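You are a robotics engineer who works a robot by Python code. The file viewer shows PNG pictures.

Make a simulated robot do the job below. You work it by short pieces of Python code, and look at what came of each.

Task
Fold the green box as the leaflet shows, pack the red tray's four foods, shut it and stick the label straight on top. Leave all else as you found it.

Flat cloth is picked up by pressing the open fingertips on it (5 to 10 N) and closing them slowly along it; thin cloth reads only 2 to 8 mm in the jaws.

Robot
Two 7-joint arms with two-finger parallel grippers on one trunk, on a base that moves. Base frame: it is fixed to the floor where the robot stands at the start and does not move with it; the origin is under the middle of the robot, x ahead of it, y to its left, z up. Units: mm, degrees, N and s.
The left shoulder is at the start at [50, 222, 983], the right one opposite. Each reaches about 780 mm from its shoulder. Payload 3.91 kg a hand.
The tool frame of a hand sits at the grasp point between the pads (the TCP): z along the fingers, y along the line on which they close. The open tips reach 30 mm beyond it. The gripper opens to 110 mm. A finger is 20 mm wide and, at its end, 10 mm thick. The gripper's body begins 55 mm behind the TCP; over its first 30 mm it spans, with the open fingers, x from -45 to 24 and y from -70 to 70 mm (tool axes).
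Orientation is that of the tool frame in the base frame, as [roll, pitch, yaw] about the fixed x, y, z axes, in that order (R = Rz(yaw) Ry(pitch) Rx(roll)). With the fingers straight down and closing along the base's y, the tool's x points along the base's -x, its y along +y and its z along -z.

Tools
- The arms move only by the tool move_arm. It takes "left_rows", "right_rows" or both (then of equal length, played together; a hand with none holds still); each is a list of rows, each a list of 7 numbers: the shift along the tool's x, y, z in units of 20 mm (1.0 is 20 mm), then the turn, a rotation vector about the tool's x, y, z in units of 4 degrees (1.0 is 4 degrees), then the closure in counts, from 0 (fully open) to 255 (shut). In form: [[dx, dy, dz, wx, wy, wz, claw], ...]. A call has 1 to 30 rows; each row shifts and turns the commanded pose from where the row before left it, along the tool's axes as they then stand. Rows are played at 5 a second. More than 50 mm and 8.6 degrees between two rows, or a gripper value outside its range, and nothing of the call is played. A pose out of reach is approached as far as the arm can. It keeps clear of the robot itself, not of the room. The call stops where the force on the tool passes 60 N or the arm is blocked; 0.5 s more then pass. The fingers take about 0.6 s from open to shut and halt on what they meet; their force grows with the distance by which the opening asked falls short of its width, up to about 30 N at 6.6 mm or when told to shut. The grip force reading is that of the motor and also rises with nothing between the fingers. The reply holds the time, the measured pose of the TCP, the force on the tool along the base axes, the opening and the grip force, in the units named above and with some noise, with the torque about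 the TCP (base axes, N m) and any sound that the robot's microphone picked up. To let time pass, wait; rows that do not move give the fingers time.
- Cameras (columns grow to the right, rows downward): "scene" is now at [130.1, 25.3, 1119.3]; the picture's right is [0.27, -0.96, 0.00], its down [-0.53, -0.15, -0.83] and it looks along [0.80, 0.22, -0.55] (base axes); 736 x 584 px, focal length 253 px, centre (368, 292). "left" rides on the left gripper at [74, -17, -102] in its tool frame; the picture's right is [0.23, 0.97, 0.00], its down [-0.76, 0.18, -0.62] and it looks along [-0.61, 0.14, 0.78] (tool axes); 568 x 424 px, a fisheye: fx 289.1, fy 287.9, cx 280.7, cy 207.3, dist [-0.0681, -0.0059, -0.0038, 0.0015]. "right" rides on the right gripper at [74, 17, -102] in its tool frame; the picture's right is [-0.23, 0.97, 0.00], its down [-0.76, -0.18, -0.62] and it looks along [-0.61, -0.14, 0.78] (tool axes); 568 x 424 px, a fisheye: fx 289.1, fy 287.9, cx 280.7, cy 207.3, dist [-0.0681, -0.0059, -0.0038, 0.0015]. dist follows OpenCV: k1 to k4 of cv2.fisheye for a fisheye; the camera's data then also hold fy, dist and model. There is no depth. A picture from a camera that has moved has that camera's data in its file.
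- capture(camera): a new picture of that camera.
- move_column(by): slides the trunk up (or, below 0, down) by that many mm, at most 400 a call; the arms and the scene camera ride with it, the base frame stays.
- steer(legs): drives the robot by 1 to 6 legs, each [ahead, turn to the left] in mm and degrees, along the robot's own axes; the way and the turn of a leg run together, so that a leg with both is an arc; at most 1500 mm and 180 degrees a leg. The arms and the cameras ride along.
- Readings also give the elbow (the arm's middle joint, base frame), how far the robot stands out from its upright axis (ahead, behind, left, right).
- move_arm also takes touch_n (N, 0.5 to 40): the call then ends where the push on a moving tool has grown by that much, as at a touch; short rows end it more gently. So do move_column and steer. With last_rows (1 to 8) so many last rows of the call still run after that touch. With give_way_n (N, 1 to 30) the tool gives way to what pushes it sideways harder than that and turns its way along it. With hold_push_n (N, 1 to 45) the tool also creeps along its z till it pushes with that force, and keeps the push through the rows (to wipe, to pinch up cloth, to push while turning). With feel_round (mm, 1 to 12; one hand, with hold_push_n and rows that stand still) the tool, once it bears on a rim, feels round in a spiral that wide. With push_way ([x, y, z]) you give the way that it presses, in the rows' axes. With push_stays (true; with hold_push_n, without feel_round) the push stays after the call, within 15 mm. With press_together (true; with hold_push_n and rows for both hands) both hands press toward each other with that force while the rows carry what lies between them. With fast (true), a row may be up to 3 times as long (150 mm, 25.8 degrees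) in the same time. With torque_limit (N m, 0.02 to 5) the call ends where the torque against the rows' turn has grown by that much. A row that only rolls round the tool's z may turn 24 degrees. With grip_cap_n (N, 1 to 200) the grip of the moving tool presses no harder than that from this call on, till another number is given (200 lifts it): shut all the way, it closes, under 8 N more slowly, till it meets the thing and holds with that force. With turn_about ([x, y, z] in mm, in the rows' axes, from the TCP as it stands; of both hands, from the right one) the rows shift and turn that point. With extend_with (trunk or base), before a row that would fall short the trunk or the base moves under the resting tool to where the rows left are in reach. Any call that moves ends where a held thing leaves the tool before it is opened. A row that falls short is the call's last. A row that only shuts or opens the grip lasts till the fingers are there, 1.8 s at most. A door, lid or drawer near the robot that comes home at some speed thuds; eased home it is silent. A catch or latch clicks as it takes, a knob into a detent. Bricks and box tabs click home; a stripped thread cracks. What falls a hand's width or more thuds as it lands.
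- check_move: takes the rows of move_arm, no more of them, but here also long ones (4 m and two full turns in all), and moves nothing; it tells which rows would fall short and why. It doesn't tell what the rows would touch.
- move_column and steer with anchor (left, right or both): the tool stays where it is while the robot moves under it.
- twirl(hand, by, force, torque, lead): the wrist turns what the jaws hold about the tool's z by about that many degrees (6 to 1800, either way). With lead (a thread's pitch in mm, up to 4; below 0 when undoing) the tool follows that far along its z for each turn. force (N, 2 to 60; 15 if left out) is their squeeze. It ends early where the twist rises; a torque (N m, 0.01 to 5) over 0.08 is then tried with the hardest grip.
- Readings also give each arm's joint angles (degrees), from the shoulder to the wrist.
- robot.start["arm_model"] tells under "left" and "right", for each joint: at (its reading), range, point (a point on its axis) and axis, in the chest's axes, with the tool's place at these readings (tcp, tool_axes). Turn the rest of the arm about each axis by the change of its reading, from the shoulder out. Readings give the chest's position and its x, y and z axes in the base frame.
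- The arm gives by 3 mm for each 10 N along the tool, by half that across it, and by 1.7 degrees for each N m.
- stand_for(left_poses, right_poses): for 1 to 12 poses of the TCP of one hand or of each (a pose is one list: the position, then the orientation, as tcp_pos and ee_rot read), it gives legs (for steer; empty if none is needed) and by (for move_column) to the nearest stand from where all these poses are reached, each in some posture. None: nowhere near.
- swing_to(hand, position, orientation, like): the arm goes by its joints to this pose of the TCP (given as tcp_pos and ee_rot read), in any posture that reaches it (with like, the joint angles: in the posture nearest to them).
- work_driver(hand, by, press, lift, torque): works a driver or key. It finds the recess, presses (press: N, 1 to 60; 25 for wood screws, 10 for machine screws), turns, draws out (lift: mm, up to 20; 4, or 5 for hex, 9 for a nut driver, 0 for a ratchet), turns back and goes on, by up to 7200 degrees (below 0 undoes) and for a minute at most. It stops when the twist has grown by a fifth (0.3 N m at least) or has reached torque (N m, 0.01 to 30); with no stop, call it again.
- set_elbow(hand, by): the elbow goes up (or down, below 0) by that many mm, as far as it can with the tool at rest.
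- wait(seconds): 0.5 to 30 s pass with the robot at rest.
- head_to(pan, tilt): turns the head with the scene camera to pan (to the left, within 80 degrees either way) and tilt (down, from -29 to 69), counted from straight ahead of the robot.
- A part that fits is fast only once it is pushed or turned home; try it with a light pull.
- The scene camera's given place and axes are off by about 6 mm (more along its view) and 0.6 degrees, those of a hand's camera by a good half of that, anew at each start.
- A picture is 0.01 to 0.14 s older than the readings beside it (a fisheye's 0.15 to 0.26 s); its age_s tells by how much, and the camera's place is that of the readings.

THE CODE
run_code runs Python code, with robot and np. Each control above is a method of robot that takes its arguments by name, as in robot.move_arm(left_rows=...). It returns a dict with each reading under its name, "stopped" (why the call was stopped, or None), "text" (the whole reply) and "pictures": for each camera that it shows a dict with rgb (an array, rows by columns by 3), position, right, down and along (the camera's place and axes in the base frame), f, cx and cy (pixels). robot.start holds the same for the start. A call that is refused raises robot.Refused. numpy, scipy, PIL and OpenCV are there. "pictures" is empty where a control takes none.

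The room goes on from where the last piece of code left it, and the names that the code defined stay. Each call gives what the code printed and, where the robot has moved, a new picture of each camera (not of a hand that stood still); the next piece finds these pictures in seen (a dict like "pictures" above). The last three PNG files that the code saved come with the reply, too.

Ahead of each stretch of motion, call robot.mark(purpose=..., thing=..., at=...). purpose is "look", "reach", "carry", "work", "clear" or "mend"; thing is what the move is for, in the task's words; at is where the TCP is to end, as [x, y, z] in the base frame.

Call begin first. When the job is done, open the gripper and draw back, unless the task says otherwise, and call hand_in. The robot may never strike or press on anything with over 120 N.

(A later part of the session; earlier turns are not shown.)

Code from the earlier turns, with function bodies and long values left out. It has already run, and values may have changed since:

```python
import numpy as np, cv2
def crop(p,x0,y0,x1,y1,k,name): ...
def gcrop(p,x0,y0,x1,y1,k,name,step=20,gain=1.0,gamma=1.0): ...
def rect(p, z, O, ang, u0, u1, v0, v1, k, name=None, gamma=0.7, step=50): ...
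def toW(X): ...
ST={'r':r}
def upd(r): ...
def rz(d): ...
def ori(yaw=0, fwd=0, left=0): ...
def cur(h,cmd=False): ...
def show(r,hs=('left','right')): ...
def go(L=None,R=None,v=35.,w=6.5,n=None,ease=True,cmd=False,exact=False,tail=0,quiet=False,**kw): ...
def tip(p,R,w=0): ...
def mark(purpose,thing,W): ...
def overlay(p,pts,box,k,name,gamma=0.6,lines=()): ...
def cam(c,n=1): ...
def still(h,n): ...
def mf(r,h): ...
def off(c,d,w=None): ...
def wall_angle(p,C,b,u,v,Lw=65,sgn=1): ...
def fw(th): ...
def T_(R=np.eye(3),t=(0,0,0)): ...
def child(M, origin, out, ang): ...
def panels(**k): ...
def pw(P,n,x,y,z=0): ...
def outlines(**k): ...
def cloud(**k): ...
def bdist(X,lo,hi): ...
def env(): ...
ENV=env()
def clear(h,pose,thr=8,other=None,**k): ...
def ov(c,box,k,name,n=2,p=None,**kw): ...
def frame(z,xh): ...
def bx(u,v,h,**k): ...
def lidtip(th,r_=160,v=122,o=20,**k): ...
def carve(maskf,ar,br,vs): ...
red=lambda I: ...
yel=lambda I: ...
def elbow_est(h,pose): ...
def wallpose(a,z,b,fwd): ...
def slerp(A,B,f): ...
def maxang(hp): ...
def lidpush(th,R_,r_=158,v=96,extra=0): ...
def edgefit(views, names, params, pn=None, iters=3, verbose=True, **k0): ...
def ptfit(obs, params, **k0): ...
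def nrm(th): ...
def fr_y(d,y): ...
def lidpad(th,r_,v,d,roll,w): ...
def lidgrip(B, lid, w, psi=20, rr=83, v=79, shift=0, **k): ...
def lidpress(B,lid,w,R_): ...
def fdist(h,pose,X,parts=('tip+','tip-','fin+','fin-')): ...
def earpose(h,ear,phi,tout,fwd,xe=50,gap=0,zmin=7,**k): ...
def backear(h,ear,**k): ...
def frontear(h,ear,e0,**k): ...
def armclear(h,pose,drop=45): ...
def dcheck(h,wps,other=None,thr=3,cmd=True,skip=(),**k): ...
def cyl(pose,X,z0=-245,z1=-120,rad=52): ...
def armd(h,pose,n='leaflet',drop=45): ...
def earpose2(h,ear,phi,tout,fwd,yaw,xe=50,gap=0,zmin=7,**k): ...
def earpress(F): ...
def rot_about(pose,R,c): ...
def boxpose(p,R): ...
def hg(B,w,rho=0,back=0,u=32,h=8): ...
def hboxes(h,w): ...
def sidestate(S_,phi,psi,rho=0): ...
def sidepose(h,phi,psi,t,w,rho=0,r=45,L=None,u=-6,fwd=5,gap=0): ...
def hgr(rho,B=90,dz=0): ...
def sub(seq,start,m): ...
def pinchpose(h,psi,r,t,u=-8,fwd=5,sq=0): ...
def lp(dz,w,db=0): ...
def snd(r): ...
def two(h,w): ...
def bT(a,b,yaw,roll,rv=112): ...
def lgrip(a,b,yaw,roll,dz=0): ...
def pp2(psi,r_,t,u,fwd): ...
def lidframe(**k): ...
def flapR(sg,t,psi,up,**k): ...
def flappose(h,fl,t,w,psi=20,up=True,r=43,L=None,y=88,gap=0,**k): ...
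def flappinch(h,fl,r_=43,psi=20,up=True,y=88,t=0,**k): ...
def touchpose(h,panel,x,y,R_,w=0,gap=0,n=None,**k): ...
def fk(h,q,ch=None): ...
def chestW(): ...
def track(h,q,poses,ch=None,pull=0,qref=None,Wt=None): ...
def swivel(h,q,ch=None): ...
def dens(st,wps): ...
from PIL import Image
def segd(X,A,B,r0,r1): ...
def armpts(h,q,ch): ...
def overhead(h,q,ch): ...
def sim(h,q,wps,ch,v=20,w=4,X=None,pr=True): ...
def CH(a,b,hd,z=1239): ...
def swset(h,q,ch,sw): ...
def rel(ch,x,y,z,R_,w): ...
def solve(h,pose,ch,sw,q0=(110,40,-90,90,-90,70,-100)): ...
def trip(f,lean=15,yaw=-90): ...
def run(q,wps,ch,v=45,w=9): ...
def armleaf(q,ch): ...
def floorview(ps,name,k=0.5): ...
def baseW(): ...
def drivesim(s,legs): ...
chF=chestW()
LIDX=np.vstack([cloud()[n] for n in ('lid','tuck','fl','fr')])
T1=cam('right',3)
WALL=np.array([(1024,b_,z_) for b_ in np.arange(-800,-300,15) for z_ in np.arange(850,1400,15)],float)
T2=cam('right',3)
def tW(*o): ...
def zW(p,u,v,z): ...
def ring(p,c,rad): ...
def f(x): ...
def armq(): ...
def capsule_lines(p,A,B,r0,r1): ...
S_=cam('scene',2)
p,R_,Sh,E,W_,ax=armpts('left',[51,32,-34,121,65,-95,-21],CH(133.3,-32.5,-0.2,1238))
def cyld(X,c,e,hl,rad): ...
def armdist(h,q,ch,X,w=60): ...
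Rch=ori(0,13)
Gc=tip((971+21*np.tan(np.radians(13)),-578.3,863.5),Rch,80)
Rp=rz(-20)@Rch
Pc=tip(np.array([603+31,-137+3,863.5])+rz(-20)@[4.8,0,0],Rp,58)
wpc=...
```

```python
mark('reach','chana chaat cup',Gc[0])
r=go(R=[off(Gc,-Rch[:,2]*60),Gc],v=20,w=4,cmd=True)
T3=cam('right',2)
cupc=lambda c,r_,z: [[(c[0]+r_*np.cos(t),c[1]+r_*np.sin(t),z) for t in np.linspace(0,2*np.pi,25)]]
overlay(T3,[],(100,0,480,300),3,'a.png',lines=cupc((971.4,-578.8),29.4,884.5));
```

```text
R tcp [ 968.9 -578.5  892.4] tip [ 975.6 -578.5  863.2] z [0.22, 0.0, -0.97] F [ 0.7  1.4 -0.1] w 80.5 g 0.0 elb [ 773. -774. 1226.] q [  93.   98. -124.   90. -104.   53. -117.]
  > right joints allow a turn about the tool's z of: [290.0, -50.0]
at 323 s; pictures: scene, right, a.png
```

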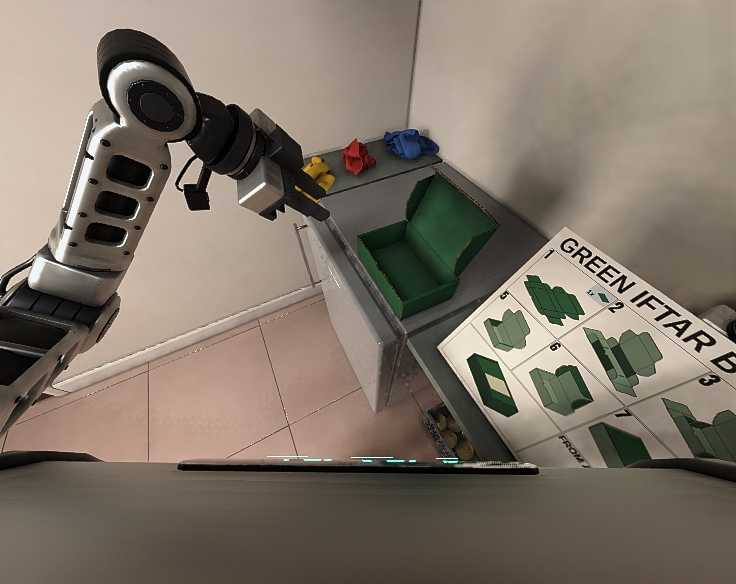

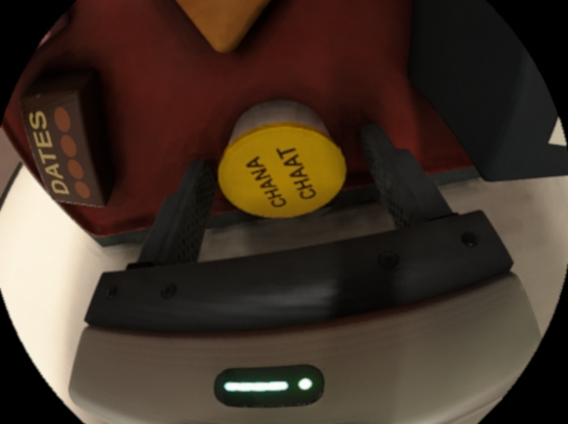

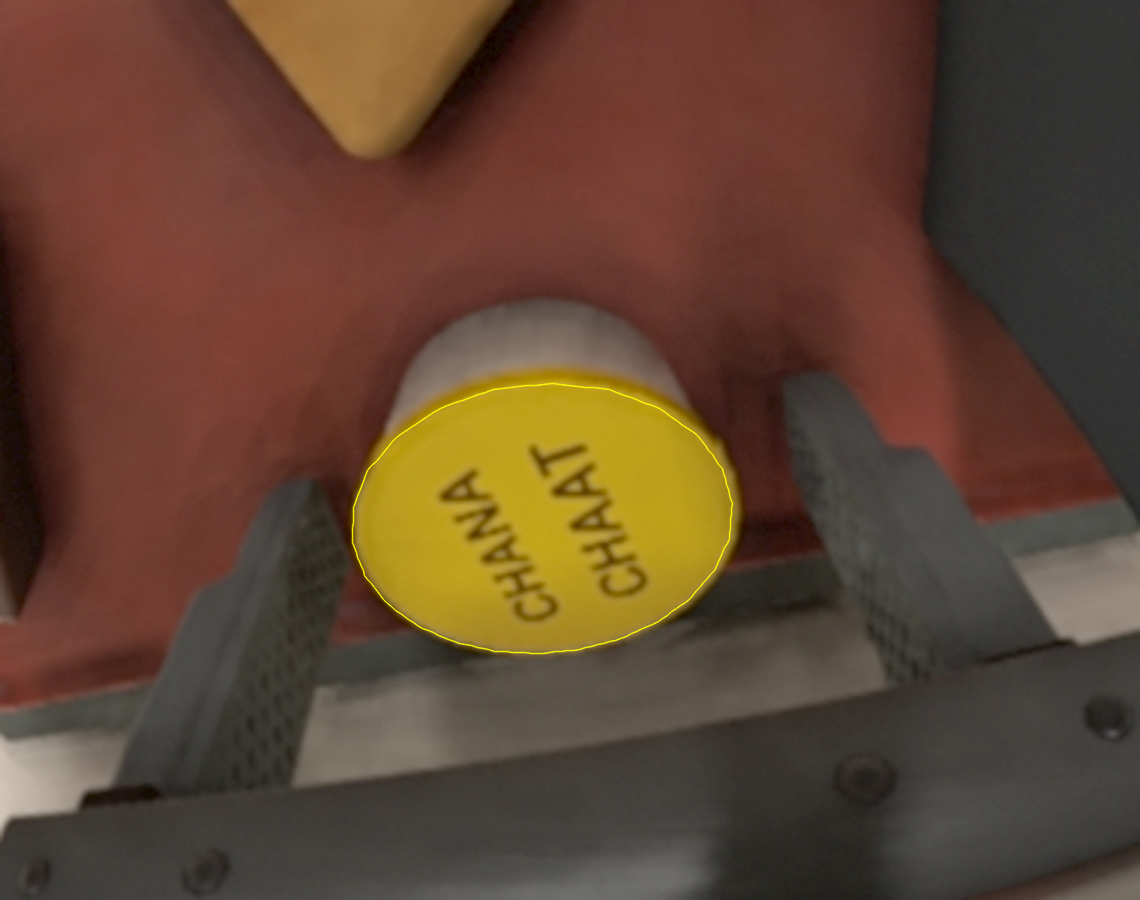

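```python
def grip(h,cap,w=0,n=2):
    c=cur(h,True); r=go(**{h[0].upper():[(c[0],c[1],w)]*n},exact=True,cmd=True,grip_cap_n=cap); return r
def W0(l,w=0): return [(p_[0],p_[1],w) for p_ in l]
r=grip('right',10)
if r['right_gripper_width']>50:
    mark('carry','chana chaat cup',Pc[0])
    r=go(R=W0(wpc[:-1]),v=32,w=4,cmd=True)
    ov('left',(100,0,400,240),3.5,'a.png');
```

```text
R tcp [ 969.  -578.5  892.3] tip [ 975.8 -578.4  863.1] z [0.22, 0.0, -0.97] F [ 0.4 -0.5  0.6] w 57.4 g 8.0 elb [ 773. -774. 1226.] q [  93.   98. -124.   90. -104.   52. -117.]
  > right joints allow a turn about the tool's z of: [290.0, -50.0]
R tcp [ 627.4 -133.9  968. ] tip [ 633.9 -136.1  938.8] z [0.22, -0.07, -0.97] F [ 0.7  0.3 -0.9] w 57.4 g 8.1 elb [ 693. -380. 1219.] q [  86.   14. -102.   67.  -98.   86.  -42.]
  > right joints allow a turn about the tool's z of: [210.0, -130.0]
at 331 s; pictures: scene, right, a.png
```

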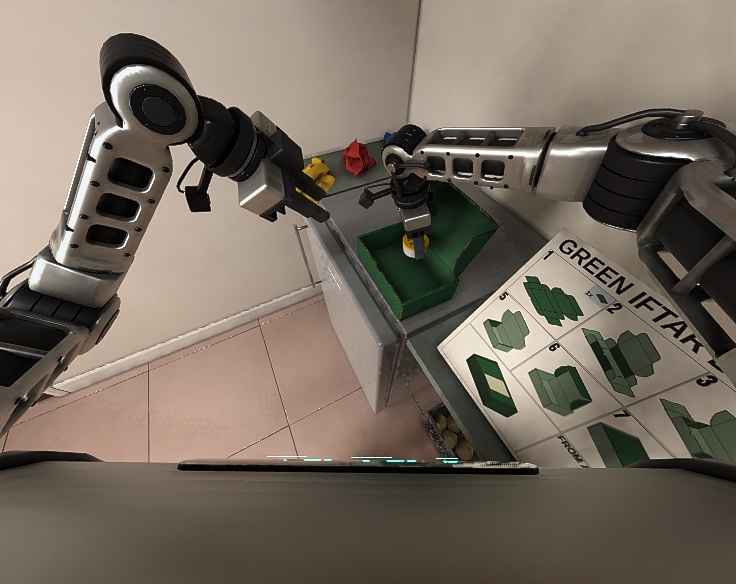

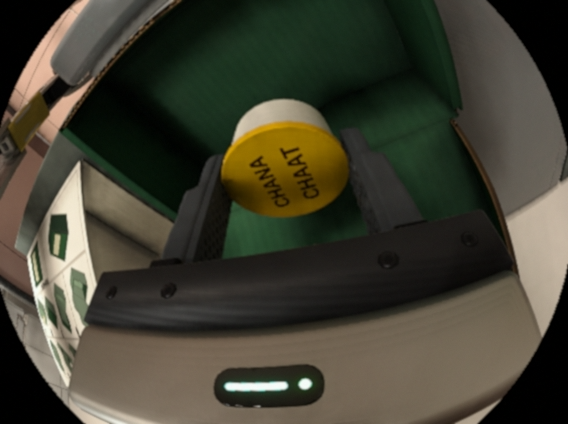

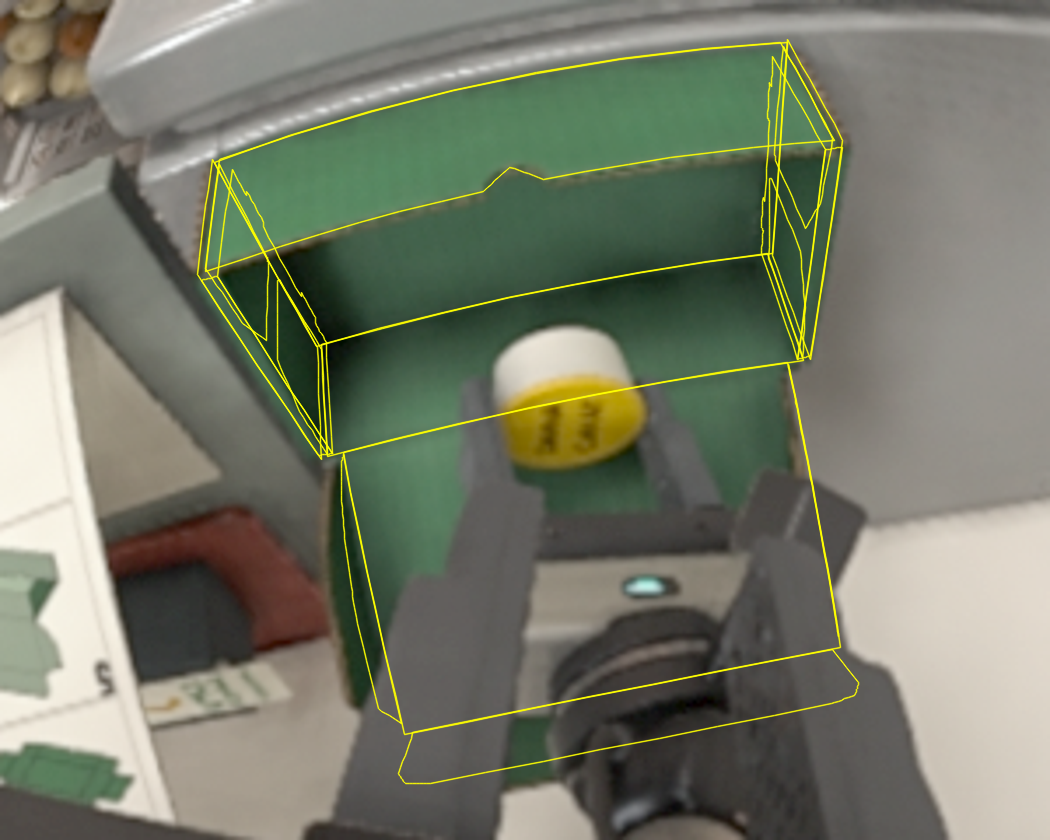

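```python
chF=chestW(); print(chF[0])
q=armq(); print(swivel('right',q,chF))
sim('right',q,[Pc],chF,X=LIDX)
for sw in (15,20,25):
    q2=swset('right',q,chF,sw); print(sw,np.round(armpts('right',q2,chF)[3])); qq=sim('right',q2,[Pc],chF,X=LIDX)
    sim('right',qq[-1],wpc[::-1][1:-1]+[tip((878,-577,862),ori(13,-10),70)],chF,pr=False)
    o=sim('right',qq[-1],wpc[::-1][1:-2],chF,pr=False); sim('right',o[-1],[tip((900,-572,1000),ori(13,-10),70),tip((878,-577,860),ori(13,-10),70)],chF)
```

```text
[ 294.9 -560.6 1241.7]
8.882233924416713
tip [ 639. -136.  864.] q [  78.   10. -105.   59. -101.   79.  -45.] sw 9 elb [ 678. -376. 1178.] min leaf arm/hand, over, X [ 10. 128. 154.  10.] err 0
15 [ 692. -376. 1233.]
tip [ 639. -136.  864.] q [  81.   10. -110.   59.  -96.   76.  -44.] sw 15 elb [ 676. -371. 1190.] min leaf arm/hand, over, X [ 22. 128. 154.  10.] err 0
tip [ 900. -572. 1000.] q [ 107.  104. -107.   95.  -86.   95. -138.] sw -2 elb [ 754. -795. 1221.] min leaf arm/hand, over, X [55. 71. 95.] err 0
tip [ 878. -577.  860.] q [  99.   98. -130.   92.  -83.   65. -140.] sw 22 elb [ 768. -775. 1225.] min leaf arm/hand, over, X [ 51.  75. 154.] err 0
20 [ 688. -374. 1245.]
tip [ 639. -136.  864.] q [  83.    9. -115.   59.  -92.   74.  -44.] sw 20 elb [ 674. -368. 1200.] min leaf arm/hand, over, X [ 33. 128. 154.  10.] err 0
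tip [ 900. -572. 1000.] q [ 114.  105. -112.   95.  -88.   97. -138.] sw -5 elb [ 754. -794. 1212.] min leaf arm/hand, over, X [46. 71. 95.] err 0
tip [ 878. -577.  860.] q [ 107.  100. -136.   92.  -85.   67. -139.] sw 19 elb [ 765. -779. 1217.] min leaf arm/hand, over, X [ 43.  75. 154.] err 0
25 [ 684. -371. 1256.]
tip [ 639. -136.  864.] q [  86.    8. -119.   59.  -88.   71.  -44.] sw 25 elb [ 670. -364. 1209.] min leaf arm/hand, over, X [ 43. 128. 151.  10.] err 0
tip [ 900. -572. 1000.] q [ 121.  105. -117.   95.  -89.   99. -138.] sw -8 elb [ 753. -793. 1202.] min leaf arm/hand, over, X [36. 71. 95.] err 0
tip [ 878. -577.  860.] q [ 116.  102. -142.   92.  -88.   69. -139.] sw 16 elb [ 761. -783. 1206.] min leaf arm/hand, over, X [ 33.  75. 154.] err 0
at 331 s; pictures: none, as the robot has not moved
```

```python
r=upd(robot.set_elbow(hand='right',by=25)); show(r,('right',))
r=go(R=W0([off(Pc,(0,0,7))]),v=18,cmd=True)
r=go(R=W0([off(Pc,(0,0,-4))]),v=3,cmd=True,touch_n=2.5,ease=False)
ov('left',(100,0,400,240),3.5,'a.png');
```

```text
R tcp [ 627.4 -133.9  968.3] tip [ 634.  -136.1  939.1] z [0.22, -0.07, -0.97] F [ 0.6  0.6 -0.8] w 57.4 g 8.2 elb [ 690. -374. 1245.] q [  92.   12. -113.   67.  -89.   80.  -42.]
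R tcp [ 630.9 -134.5  900.7] tip [ 637.4 -136.8  871.5] z [0.22, -0.08, -0.97] F [-0.2  0.9 -0.6] w 57.4 g 8.3 elb [ 678. -369. 1201.] q [  84.    9. -115.   60.  -92.   74.  -43.]
  > right joints allow a turn about the tool's z of: [210.0, -120.0]
STOPPED: stopped in row 4 (right hand): the force on the tool changed by as much as was asked; the commanded pose now lies on the row's line, as far along as the tool got
R tcp [ 631.9 -134.   892.7] tip [ 638.3 -136.2  863.5] z [0.22, -0.07, -0.97] F [-0.2 -0.  -1.2] w 57.4 g 8.5 elb [ 676. -370. 1199.] q [  83.    9. -115.   59.  -92.   74.  -43.]
  > right joints allow a turn about the tool's z of: [210.0, -120.0]
  > stopped in row 4 (right hand): the force on the tool changed by as much as was asked; the commanded pose now lies on the row's line, as far along as the tool got
at 335 s; pictures: scene, right, a.png
```

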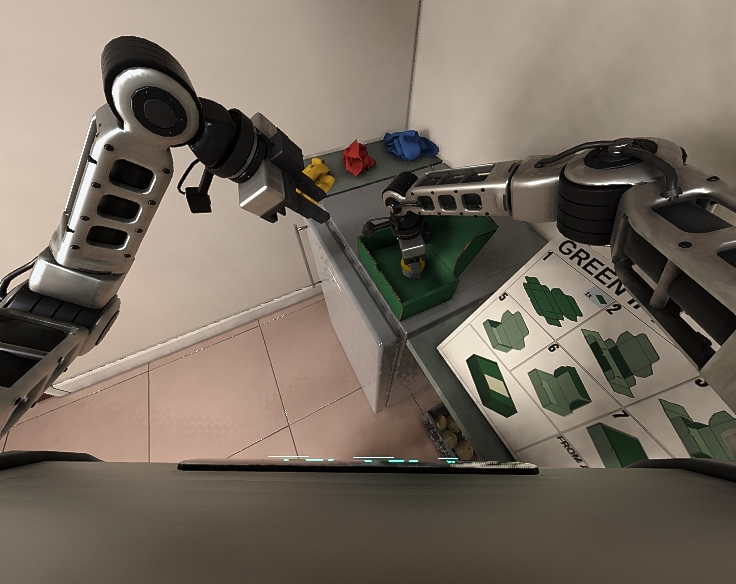

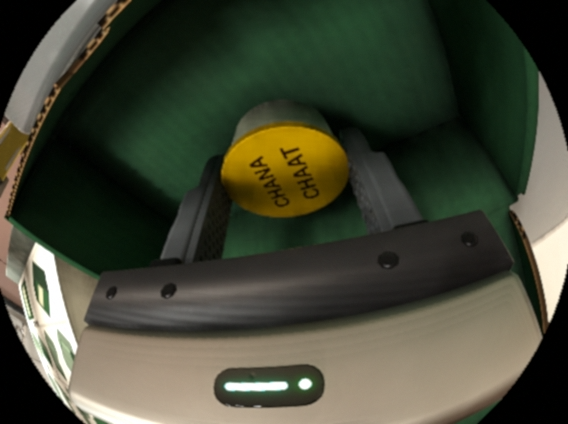

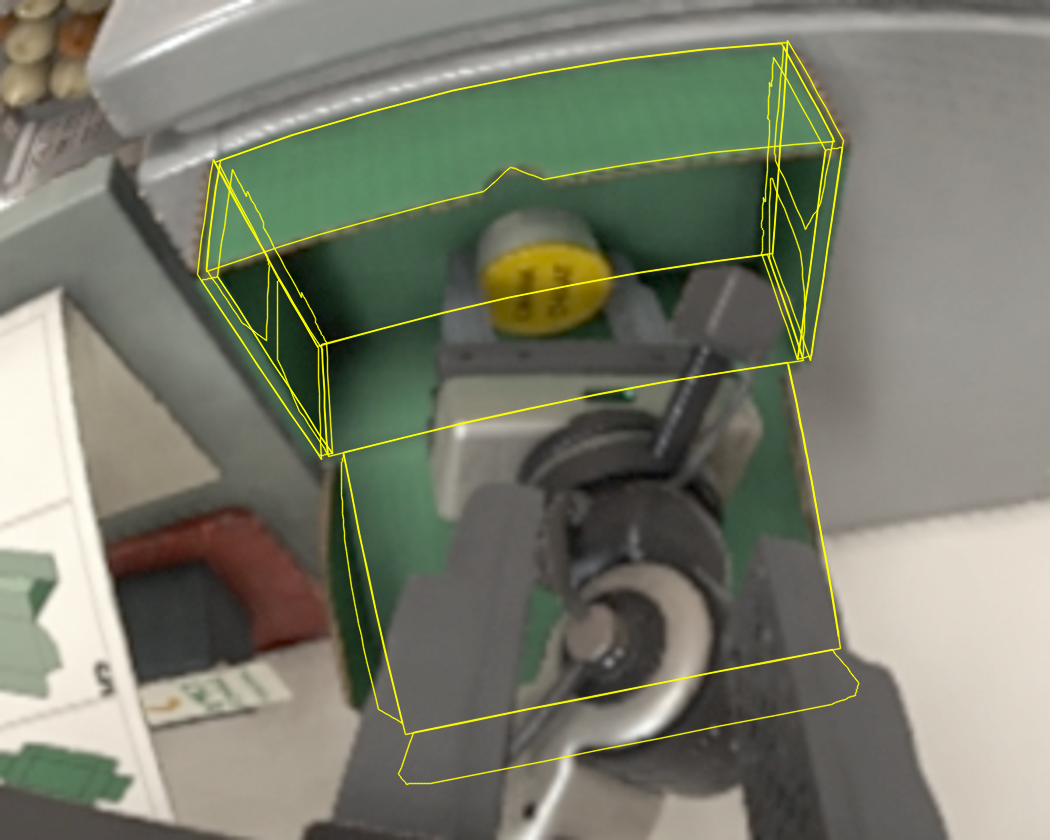

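```python
def outline(p,fn,c,rad):
    rgb=np.asarray(p['rgb']).astype(float); m=fn(rgb); Y,X=np.mgrid[:m.shape[0],:m.shape[1]]; m&=np.hypot(X-c[0],Y-c[1])<rad
    cs,_=cv2.findContours(m.astype(np.uint8),cv2.RETR_EXTERNAL,cv2.CHAIN_APPROX_NONE); return max(cs,key=len)[:,0,:].astype(float)
print('apex',tW((T1,193.3,144),(T2,253.5,43.5),(T3,223.5,53)))
for nm,a_,b_,c_ in [('d1',(150.5,145),(178.5,52.5),(79.5,91.5)),('d2',(146.8,193),(173,128),(100,207))]:
    print(nm,tW((T1,*a_),(T2,*b_),(T3,*c_)))
gcrop(T3,0,40,160,240,5,'b.png',gamma=0.55,step=10)
im=rect(T1,866,(0,0),15.6,830,940,-630,-520,6,None,gamma=0.7,step=10); im2=rect(T2,866,(0,0),15.6,830,940,-630,-520,6,None,gamma=0.7,step=10)
Image.fromarray(np.hstack([im,im2])).save('a.png')
```

```text
apex (array([ 911.1, -587. ,  870.3]), [0.3, 0.4, 0.7])
d1 (array([ 896. , -652.6,  875.3]), [0.8, 0.2, 0.9])
d2 (array([ 968. , -688.6,  879.8]), [1.6, 1.5, 2.6])
at 335 s; pictures: b.png, a.png
```

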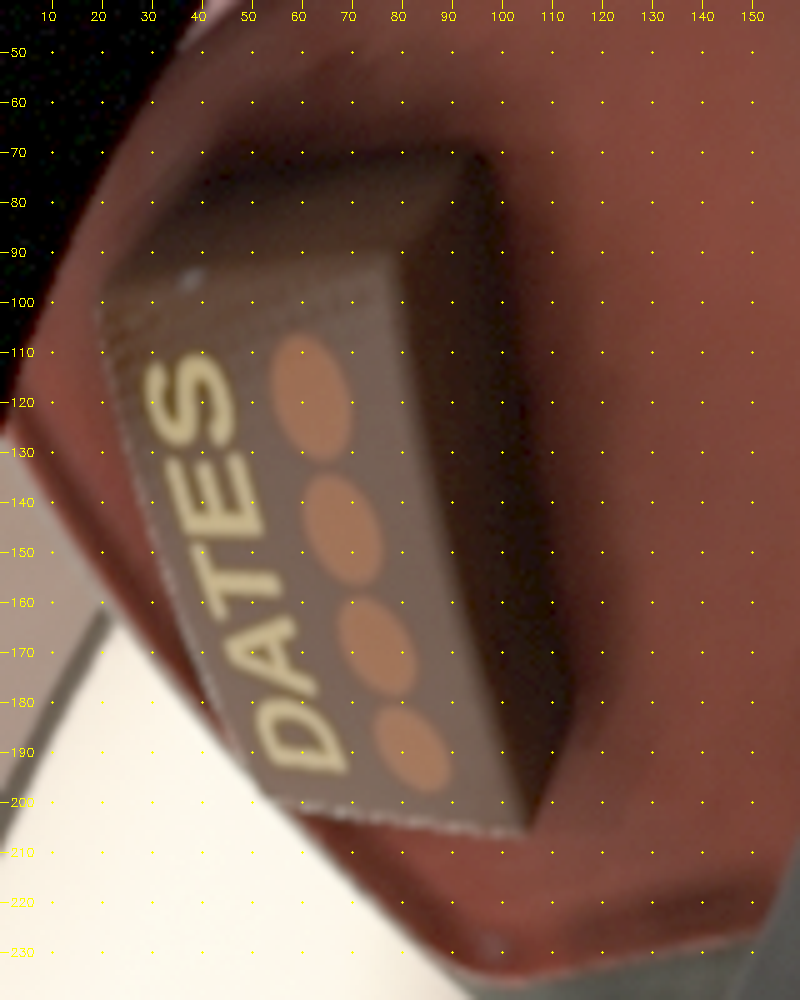

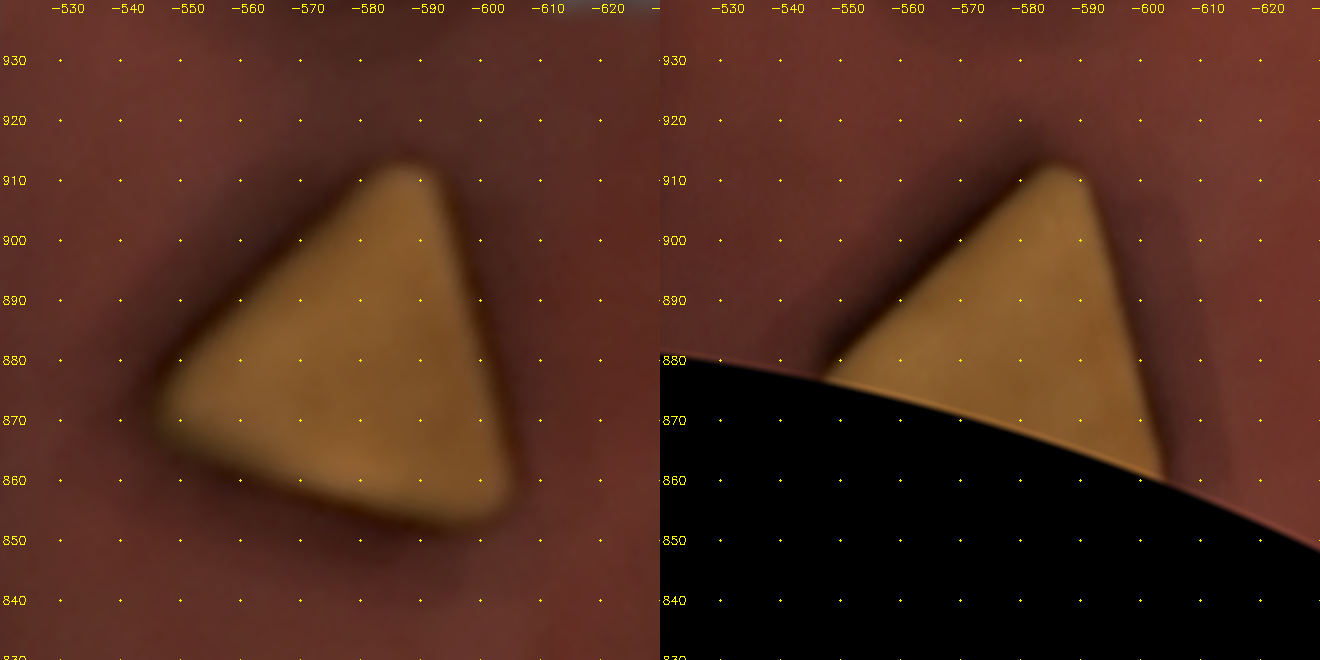

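```python
DISP=np.array([(a_,b_,z_) for a_ in np.linspace(828,950,13) for b_ in np.linspace(-508,-385,13) for z_ in (880,905,930)])
Rs=rz(14.5)@ori(0,-7); Gs=tip(np.array([877,-572,857.5])+rz(14.5)@[-1.2,0,0],Rs,74)
c0=cur('right',True); c0=(c0[0],c0[1],72)
back=[off(c0,(-5,0,75)),tip((630,-145,1050),rz(-12)@Rch,72),tip((655,-215,1118),ori(-6,9),74),tip((718,-268,1140),ori(0,6),74),tip((790,-320,1135),ori(5,2),74),tip((860,-440,1098),ori(9,-3),74),off(Gs,-Rs[:,2]*150),off(Gs,-Rs[:,2]*45)]
sim('right',armq(),back+[Gs],chF,X=np.vstack([DISP,LIDX]))
mark('clear','chana chaat cup',back[0][0])
r=go(R=[c0]*2,exact=True,cmd=True,quiet=True)
mark('reach','samosa',Gs[0])
r=go(R=back,v=34,w=4,cmd=True)
T4=cam('right',2)
sam=[[(913,-588,866),(854,-602,866),(870,-545,866),(913,-588,866)]]
overlay(T4,[],(100,0,480,300),3,'a.png',lines=sam);
ov('left',(100,0,400,240),3.5,'b.png');
```

```text
tip [ 633. -136.  938.] q [  92.   12. -112.   67.  -89.   80.  -42.] sw 19 elb [ 688. -374. 1244.] min leaf arm/hand, over, X [ 42. 127. 152.  17.] err 0
tip [ 630. -145. 1050.] q [ 104.   16. -107.   76.  -84.   89.  -48.] sw 18 elb [ 703. -394. 1305.] min leaf arm/hand, over, X [ 83. 134.  91.  12.] err 0
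tip [ 655. -215. 1118.] q [ 113.   33. -103.   95.  -79.   93.  -52.] sw 14 elb [ 757. -470. 1337.] min leaf arm/hand, over, X [137.  92.  59.  31.] err 0
tip [ 718. -268. 1140.] q [ 116.   48. -102.   99.  -78.   97.  -68.] sw 8 elb [ 790. -539. 1330.] min leaf arm/hand, over, X [134.  33.  43.  53.] err 0
tip [ 790. -320. 1135.] q [ 116.   62. -103.   98.  -79.   99.  -87.] sw 2 elb [ 806. -604. 1307.] min leaf arm/hand, over, X [119.  26.  44.  75.] err 0
tip [ 860. -440. 1098.] q [ 116.   85. -104.  101.  -82.  102. -109.] sw -6 elb [ 798. -713. 1258.] min leaf arm/hand, over, X [ 89.  71.  52. 118.] err 0
tip [ 894. -568. 1006.] q [ 111.  105. -109.  100.  -90.   97. -135.] sw -5 elb [ 753. -796. 1214.] min leaf arm/hand, over, X [48. 67. 95. 76.] err 0
tip [ 881. -571.  902.] q [ 106.  103. -126.   98.  -91.   76. -135.] sw 11 elb [ 757. -791. 1217.] min leaf arm/hand, over, X [ 46.  62. 154.   9.] err 0
tip [ 876. -572.  858.] q [ 104.   99. -134.   95.  -90.   65. -135.] sw 20 elb [ 767. -776. 1221.] min leaf arm/hand, over, X [ 47.  70. 154.   7.] err 0
R tcp [ 884.6 -571.2  930.7] tip [ 880.9 -572.2  900.9] z [-0.12, -0.03, -0.99] F [ 0.3 -0.3 -0.3] w 73.6 g 0.1 elb [ 757. -790. 1222.] q [ 105.  102. -125.   98.  -91.   75. -135.]
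  > right joints allow a turn about the tool's z of: [300.0, -30.0]
at 343 s; pictures: scene, right, a.png, b.png
```

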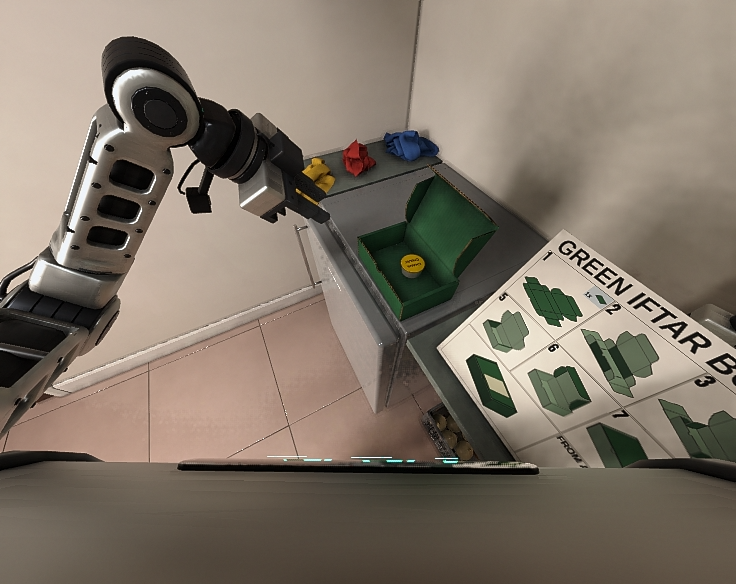

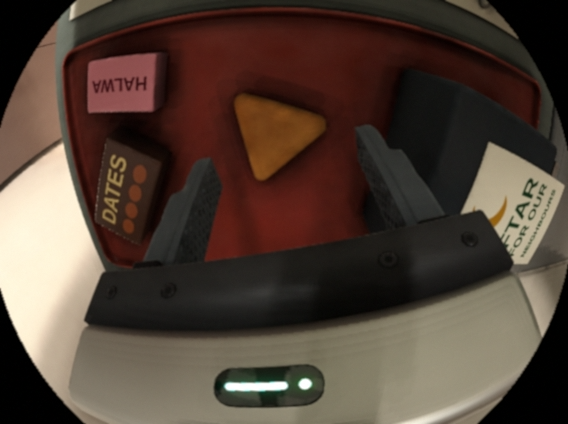

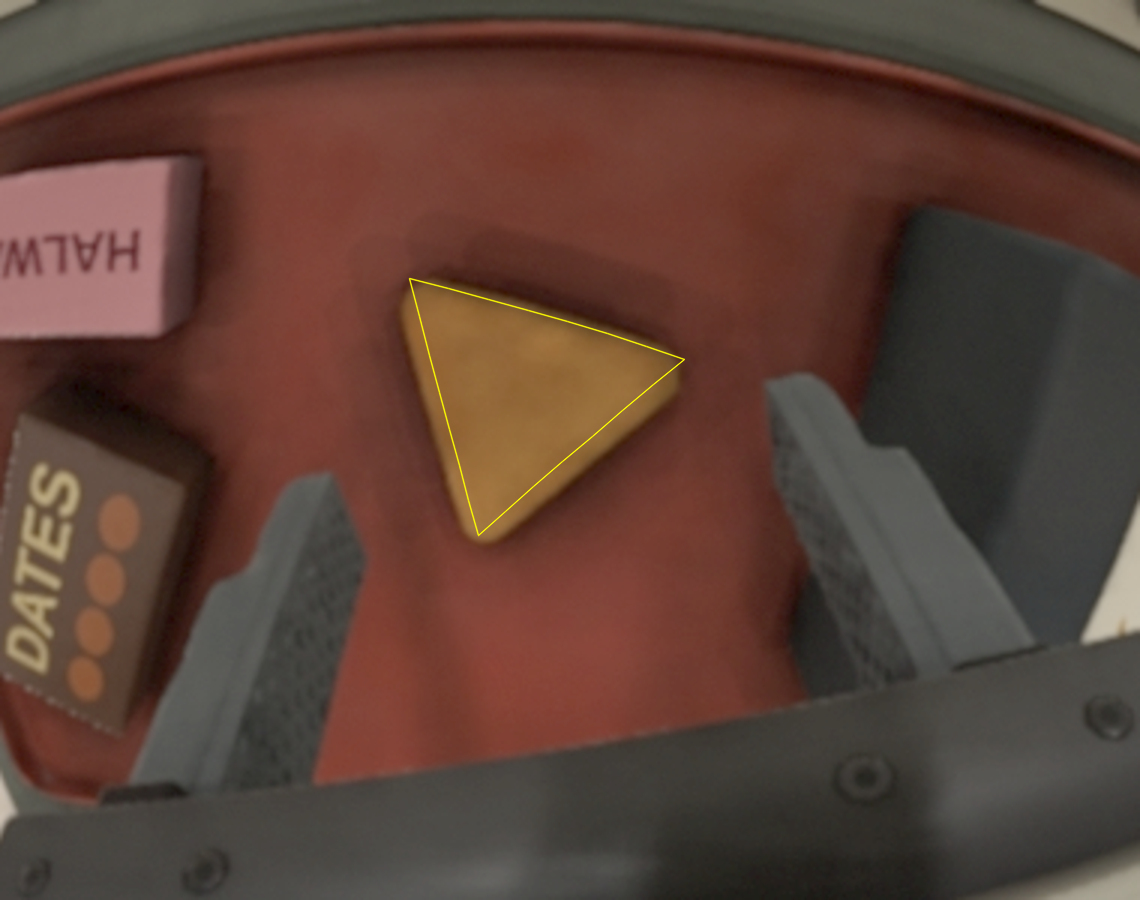

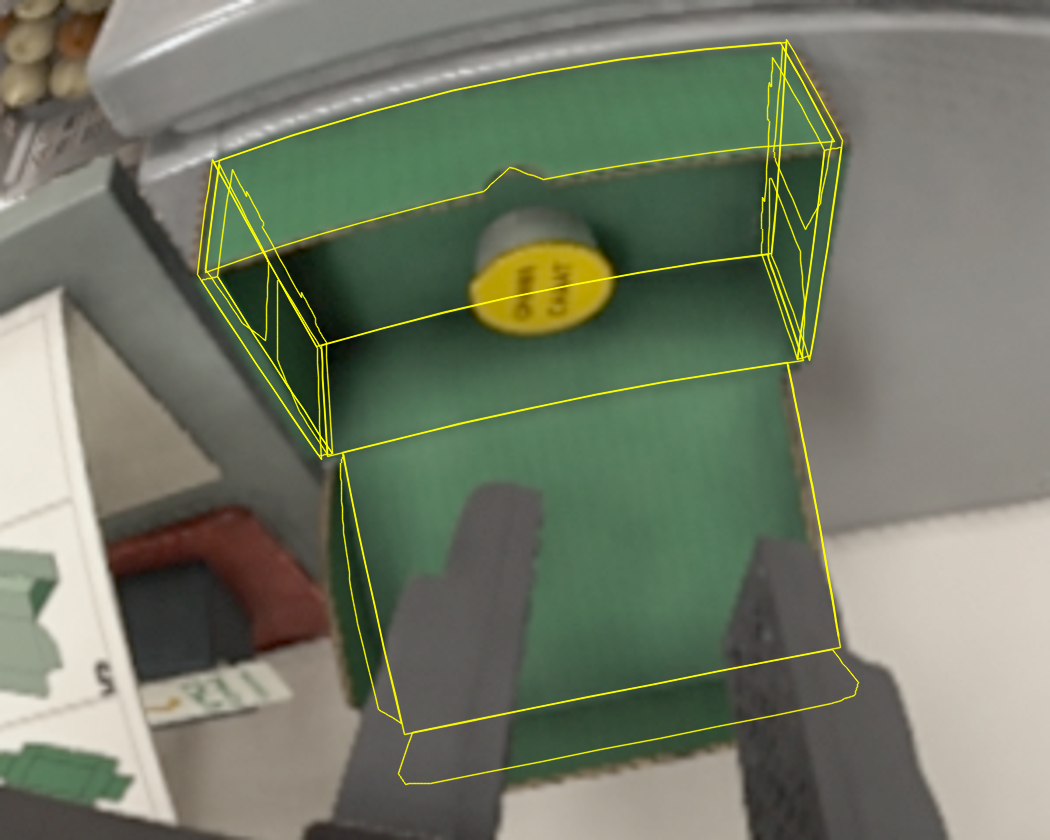

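```python
Gs=off(Gs,(1.8,0.3,0))
Rp=rz(-12)@Rs
Ps=tip(np.array([603-25,-137+1,857.5])+rz(2)@[-1.2,0,0],Rp,56)
wps=[off(Gs,-Rs[:,2]*120),tip((860,-440,1098),ori(9,-3),56),tip((790,-320,1135),ori(6,1),56),tip((718,-268,1140),ori(4,4),56),tip((650,-215,1116),ori(3,4),56),tip((603,-150,1040),ori(2,1),56),tip((585,-137,945),rz(2)@ori(0,-5),56),off(Ps,(0,0,8))]
sim('right',armq(),[Gs]+wps,chF,X=LIDX)
print(dcheck('right',[wps[3]],cmd=True) if 0 else '')
for p_ in sub(wps[4:],wps[3],3): print(np.round(p_[0]),clear('right',p_,thr=12,other=cur('left')))
gcrop(T4,70,35,190,255,5,'a.png',gamma=0.55,step=10)
```

```text
tip [ 878. -572.  858.] q [ 102.   98. -133.   95.  -89.   65. -135.] sw 21 elb [ 769. -774. 1222.] min leaf arm/hand, over, X [ 48.  71. 154. 294.] err 0
tip [ 892. -568.  977.] q [ 109.  105. -113.  100.  -91.   91. -136.] sw -1 elb [ 752. -797. 1215.] min leaf arm/hand, over, X [ 47.  64. 154. 294.] err 0
tip [ 860. -440. 1098.] q [ 117.   85. -104.  101.  -82.  102. -109.] sw -6 elb [ 798. -713. 1258.] min leaf arm/hand, over, X [ 52.  57.  84. 207.] err 0
tip [ 790. -320. 1135.] q [ 116.   62. -103.   97.  -78.   99.  -88.] sw 2 elb [ 806. -604. 1307.] min leaf arm/hand, over, X [ 93.  64.  47. 114.] err 0
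tip [ 718. -268. 1140.] q [ 115.   49. -102.   98.  -76.   96.  -73.] sw 8 elb [ 791. -541. 1329.] min leaf arm/hand, over, X [122.  30.  43.  71.] err 0
tip [ 650. -215. 1116.] q [ 111.   35. -102.   94.  -76.   92.  -63.] sw 12 elb [ 762. -474. 1331.] min leaf arm/hand, over, X [135.  47.  47.  52.] err 0
tip [ 603. -150. 1040.] q [ 101.   21. -104.   80.  -79.   83.  -62.] sw 14 elb [ 723. -409. 1293.] min leaf arm/hand, over, X [119. 108.  70.  46.] err 0
tip [ 585. -137.  945.] q [  90.   18. -105.   73.  -81.   73.  -66.] sw 13 elb [ 713. -394. 1236.] min leaf arm/hand, over, X [ 61. 135. 114.  39.] err 0
tip [ 577. -136.  866.] q [  81.   15. -107.   65.  -83.   66.  -71.] sw 12 elb [ 698. -387. 1189.] min leaf arm/hand, over, X [ 14. 134. 154.  27.] err 0

[ 693. -250. 1162.] 
[ 671. -233. 1154.] 
[ 648. -215. 1146.] 
[ 633. -193. 1121.] 
[ 618. -172. 1095.] 
[ 602. -150. 1070.] 
[ 598. -146. 1038.] 
[ 593. -141. 1007.] 
[ 588. -137.  975.] 
[ 585. -137.  948.] 
[ 583. -136.  922.] 
[ 580. -136.  895.]
at 343 s; pictures: a.png
```

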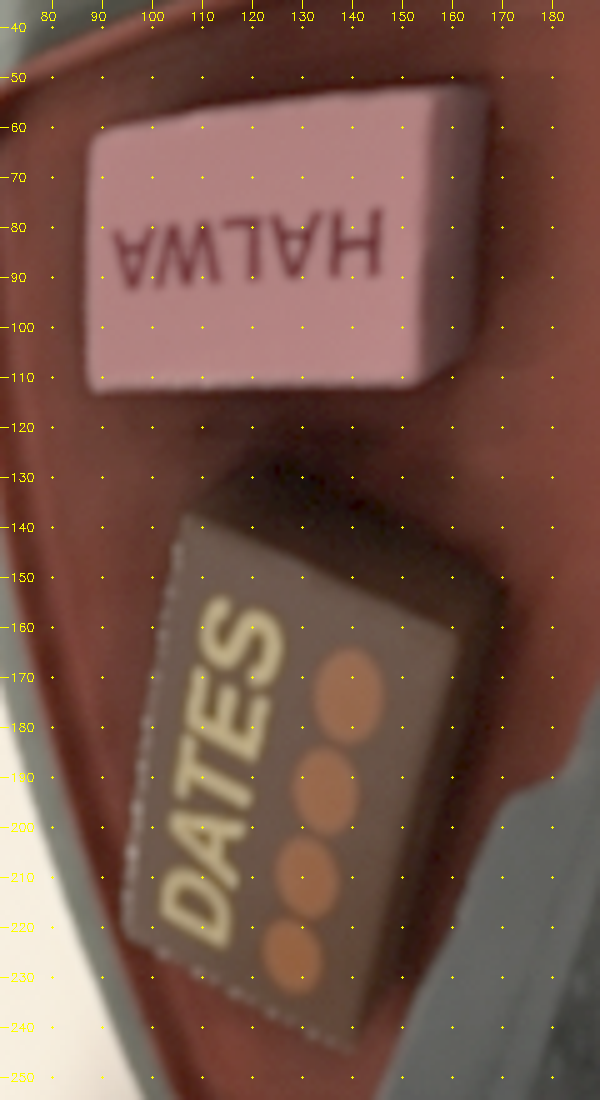

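```python
Hh=[tW((T1,105.6,106.3),(T2,100.6,13),(T4,87.5,60.5)),tW((T1,110.8,131),(T2,109.3,44.5),(T4,87,113)),tW((T1,142.3,123.8),(T2,163.5,22.5),(T4,153.5,112)),tW((T1,137,97),(T4,156.5,51.5))]
Dd=[tW((T1,122.7,138.8),(T2,129.7,52.5),(T3,19,98),(T4,106,137)),tW((T1,150.5,145),(T2,178.5,52.5),(T3,77.5,90),(T4,161.5,160.5)),tW((T1,146.8,193),(T2,173,128),(T3,105,207),(T4,140,245.5)),tW((T1,120,186.5),(T2,130,124),(T3,52,200),(T4,93.5,222))]
print(Hh);print(Dd)
q0=armq()
for fw in (-7,0,5):
    Rs=rz(14.5)@ori(0,fw); Gs=tip(np.array([878.8,-571.7,857.5])+rz(14.5)@[10*np.tan(np.radians(fw)),0,0],Rs,74)
    for rot in (-14.5,-28):
        Rp=rz(rot)@Rs; Ps=tip((578,-136,857.5),Rp,56)
        wps=[Gs,off(Gs,-Rs[:,2]*120),tip((860,-440,1098),ori(9,0),56),tip((790,-320,1135),ori(6,1),56),tip((718,-268,1140),ori(4,4),56),tip((650,-215,1116),ori(3,4),56),tip((603,-150,1040),Rp,56),Ps]
        qs=sim('right',q0,wps,chF,pr=False); print(fw,rot,np.round(armdist('right',qs[0],chF,ENV['leaflet'])),np.round(armdist('right',qs[-1],chF,ENV['leaflet'])))
for fw in (-15,-22,-30):
    Rh=rz(-6)@ori(0,fw); Gh=tip((836,-685,859),Rh,80); qs=sim('right',q0,[off(Gh,-Rh[:,2]*120),Gh],chF)
```

```text
[(array([ 813.7, -715.5,  868.4]), [0.5, 0.3, 0.6]), (array([ 854.3, -714.2,  876.2]), [0.4, 0.7, 1.0]), (array([ 860.9, -654.6,  875.9]), [0.8, 0.5, 1.0]), (array([ 820.2, -659.2,  858.8]), [1.0, 1.0])]
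[(array([ 874.1, -697.6,  875.3]), [1.4, 0.6, 0.5, 1.9]), (array([ 895.3, -651.9,  877.1]), [0.9, 0.2, 0.2, 0.6]), (array([ 970.2, -689.3,  877.6]), [0.8, 0.8, 0.9, 0.9]), (array([ 949.3, -735.8,  876.3]), [1.5, 1.0, 1.2, 1.7])]
-7 -14.5 [51. 83.] [ 10. 132.]
-7 -28 [51. 83.] [ 13. 121.]
0 -14.5 [44. 72.] [ 16. 132.]
0 -28 [44. 72.] [ 18. 125.]
5 -14.5 [39. 65.] [ 20. 132.]
5 -28 [39. 65.] [ 23. 128.]
tip [ 867. -688.  975.] q [ 104.  122. -105.   97.  -87.   98. -135.] sw -3 elb [ 687. -858. 1202.] min leaf arm/hand, over, X [ 35.  64. 154.] err 0
tip [ 836. -685.  859.] q [ 108.  122. -129.   96.  -91.   78. -135.] sw 10 elb [ 685. -856. 1186.] min leaf arm/hand, over, X [  2.  63. 154.] err 0
tip [ 881. -690.  970.] q [ 105.  116. -109.   85.  -82.  101. -140.] sw 0 elb [ 712. -839. 1206.] min leaf arm/hand, over, X [ 36.  69. 154.] err 0
tip [ 836. -685.  859.] q [ 108.  117. -132.   89.  -83.   80. -140.] sw 14 elb [ 706. -841. 1191.] min leaf arm/hand, over, X [ 14.  88. 154.] err 0
tip [ 896. -691.  963.] q [ 106.  107. -116.   69.  -75.  104. -148.] sw 7 elb [ 743. -808. 1214.] min leaf arm/hand, over, X [ 42.  73. 154.] err 0
tip [ 836. -685.  859.] q [ 107.  110. -138.   79.  -71.   82. -146.] sw 22 elb [ 732. -818. 1201.] min leaf arm/hand, over, X [ 24. 113. 154.] err 0
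at 343 s; pictures: none, as the robot has not moved
```

```python
fw=5; Rs=rz(14.5)@ori(0,fw); Gs=tip(np.array([878.8,-571.7,857.5])+rz(14.5)@[10*np.tan(np.radians(fw)),0,0],Rs,74)
mark('reach','samosa',Gs[0])
r=go(R=[off(Gs,(-1,0,14)),Gs],v=12,w=3,cmd=True)
r=grip('right',8)
Rp=rz(-20)@Rs; Ps=tip((579,-136,857.5),Rp,0)
wps=[off(Gs,(0,0,110)),tip((860,-440,1098),ori(9,2)),tip((790,-320,1135),ori(6,3)),tip((718,-268,1140),ori(3,4)),tip((652,-215,1116),ori(0,4)),tip((612,-150,1040),rz(-17)@ori(14.5,2)),tip((584,-137,935),Rp)]
T5=cam('right',2); crop(T5,100,0,480,300,3,'a.png')
print(r['right_gripper_width'])
for p_ in sub(wps[4:]+[Ps],wps[3],3): print(np.round(p_[0]),clear('right',(p_[0],p_[1],56),thr=12,other=cur('left')))
```

```text
R tcp [ 876.6 -571.7  887.9] tip [ 879.1 -571.   858. ] z [0.08, 0.02, -1.0] F [ 0.5 -0.5  0.3] w 73.6 g 0.0 elb [ 755. -796. 1232.] q [  91.  103. -124.  106. -105.   55. -123.]
  > right joints allow a turn about the tool's z of: [300.0, -50.0]
R tcp [ 876.7 -571.6  887.9] tip [ 879.1 -570.9  858. ] z [0.08, 0.02, -1.0] F [-0.2  0.1 -0.5] w 53.2 g 7.6 elb [ 755. -795. 1231.] q [  91.  103. -124.  106. -105.   56. -123.]
  > right joints allow a turn about the tool's z of: [300.0, -50.0]
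53.2
[ 694. -250. 1162.] 
[ 672. -233. 1154.] 
[ 650. -215. 1146.] 
[ 637. -193. 1121.] 
[ 624. -171. 1095.] 
[ 611. -150. 1070.] 
[ 601. -145. 1035.] 
[ 591. -141. 1000.] cam/other tip+ 23
[ 581. -137.  965.] cam/other tip+ 19; cam/other tip- 22
[ 580. -136.  939.] 
[ 578. -136.  913.] 
[ 576. -136.  887.] tip+/base 6; tip-/base 6; tip+/table 7; tip-/table 7
at 347 s; pictures: scene, right, a.png
```

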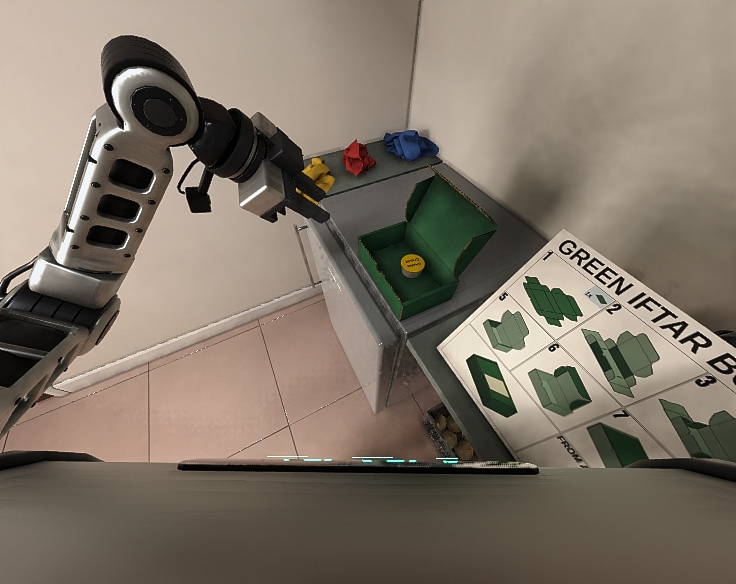

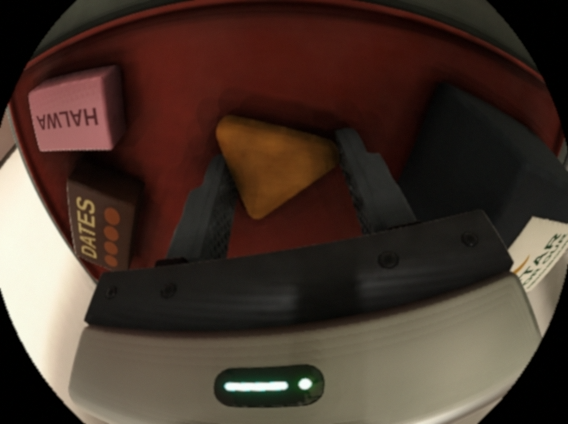

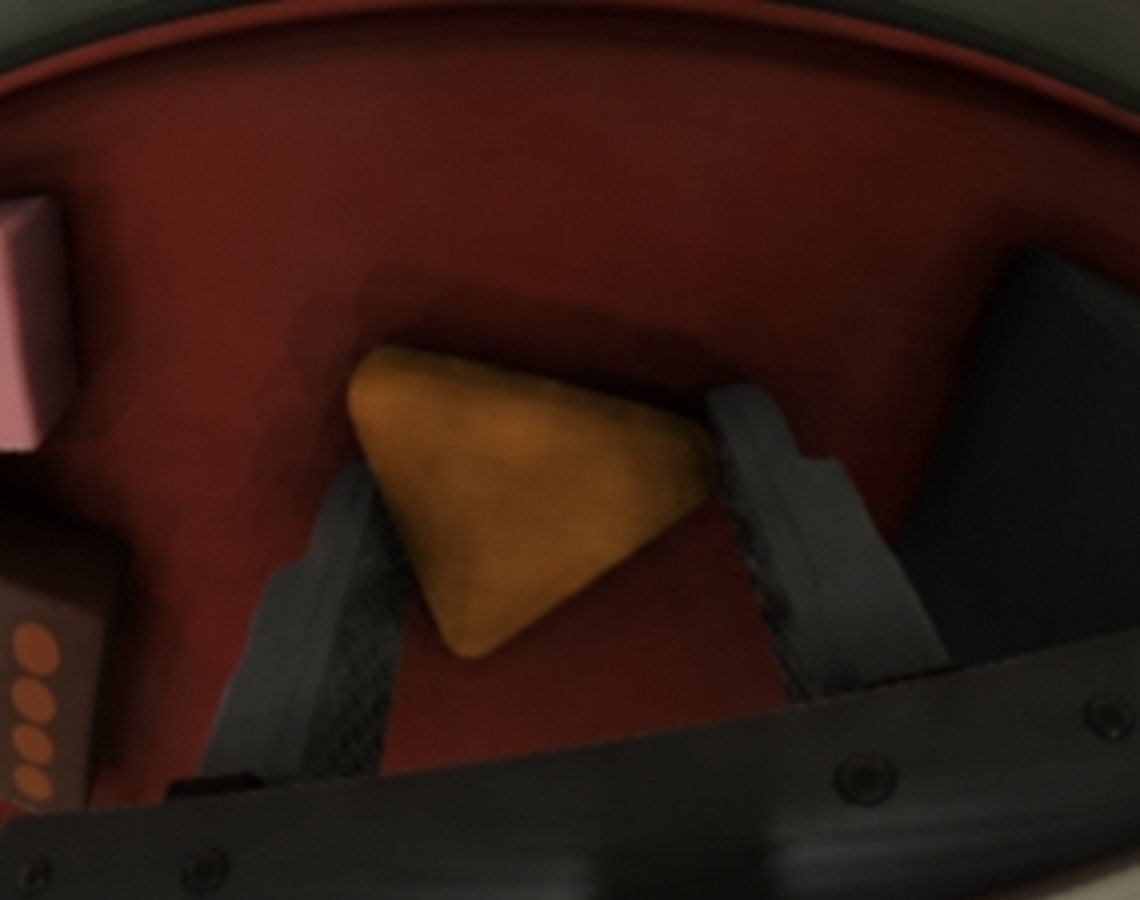

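```python
wps=wps[:5]+[tip((616,-150,1040),rz(-17)@ori(14.5,2)),tip((600,-138,945),Rp),tip((581,-136,903),Rp)]
print([clear('right',(p_[0],p_[1],56),thr=12,other=cur('left')) for p_ in sub(wps[5:],wps[4],3)])
mark('carry','samosa',Ps[0])
r=go(R=wps,v=33,w=4,cmd=True)
sim('right',armq(),[Ps],chF,X=LIDX)
ov('left',(100,0,400,240),3.5,'b.png');
```

```text
['', '', '', '', '', '', '', '', '']
R tcp [ 577.2 -135.6  932.6] tip [ 579.8 -135.9  902.7] z [0.09, -0.01, -1.0] F [0.5 0.5 0.8] w 0.0 g 2.3 elb [ 690. -379. 1199.] q [  83.   13. -102.   71.  -96.   78.  -52.]
  > right joints allow a turn about the tool's z of: [220.0, -120.0]
tip [ 579. -136.  858.] q [  78.   11. -104.   66.  -99.   73.  -53.] sw 7 elb [ 680. -378. 1175.] min leaf arm/hand, over, X [  6. 130. 154.  44.] err 0
at 353 s; pictures: scene, right, b.png
```

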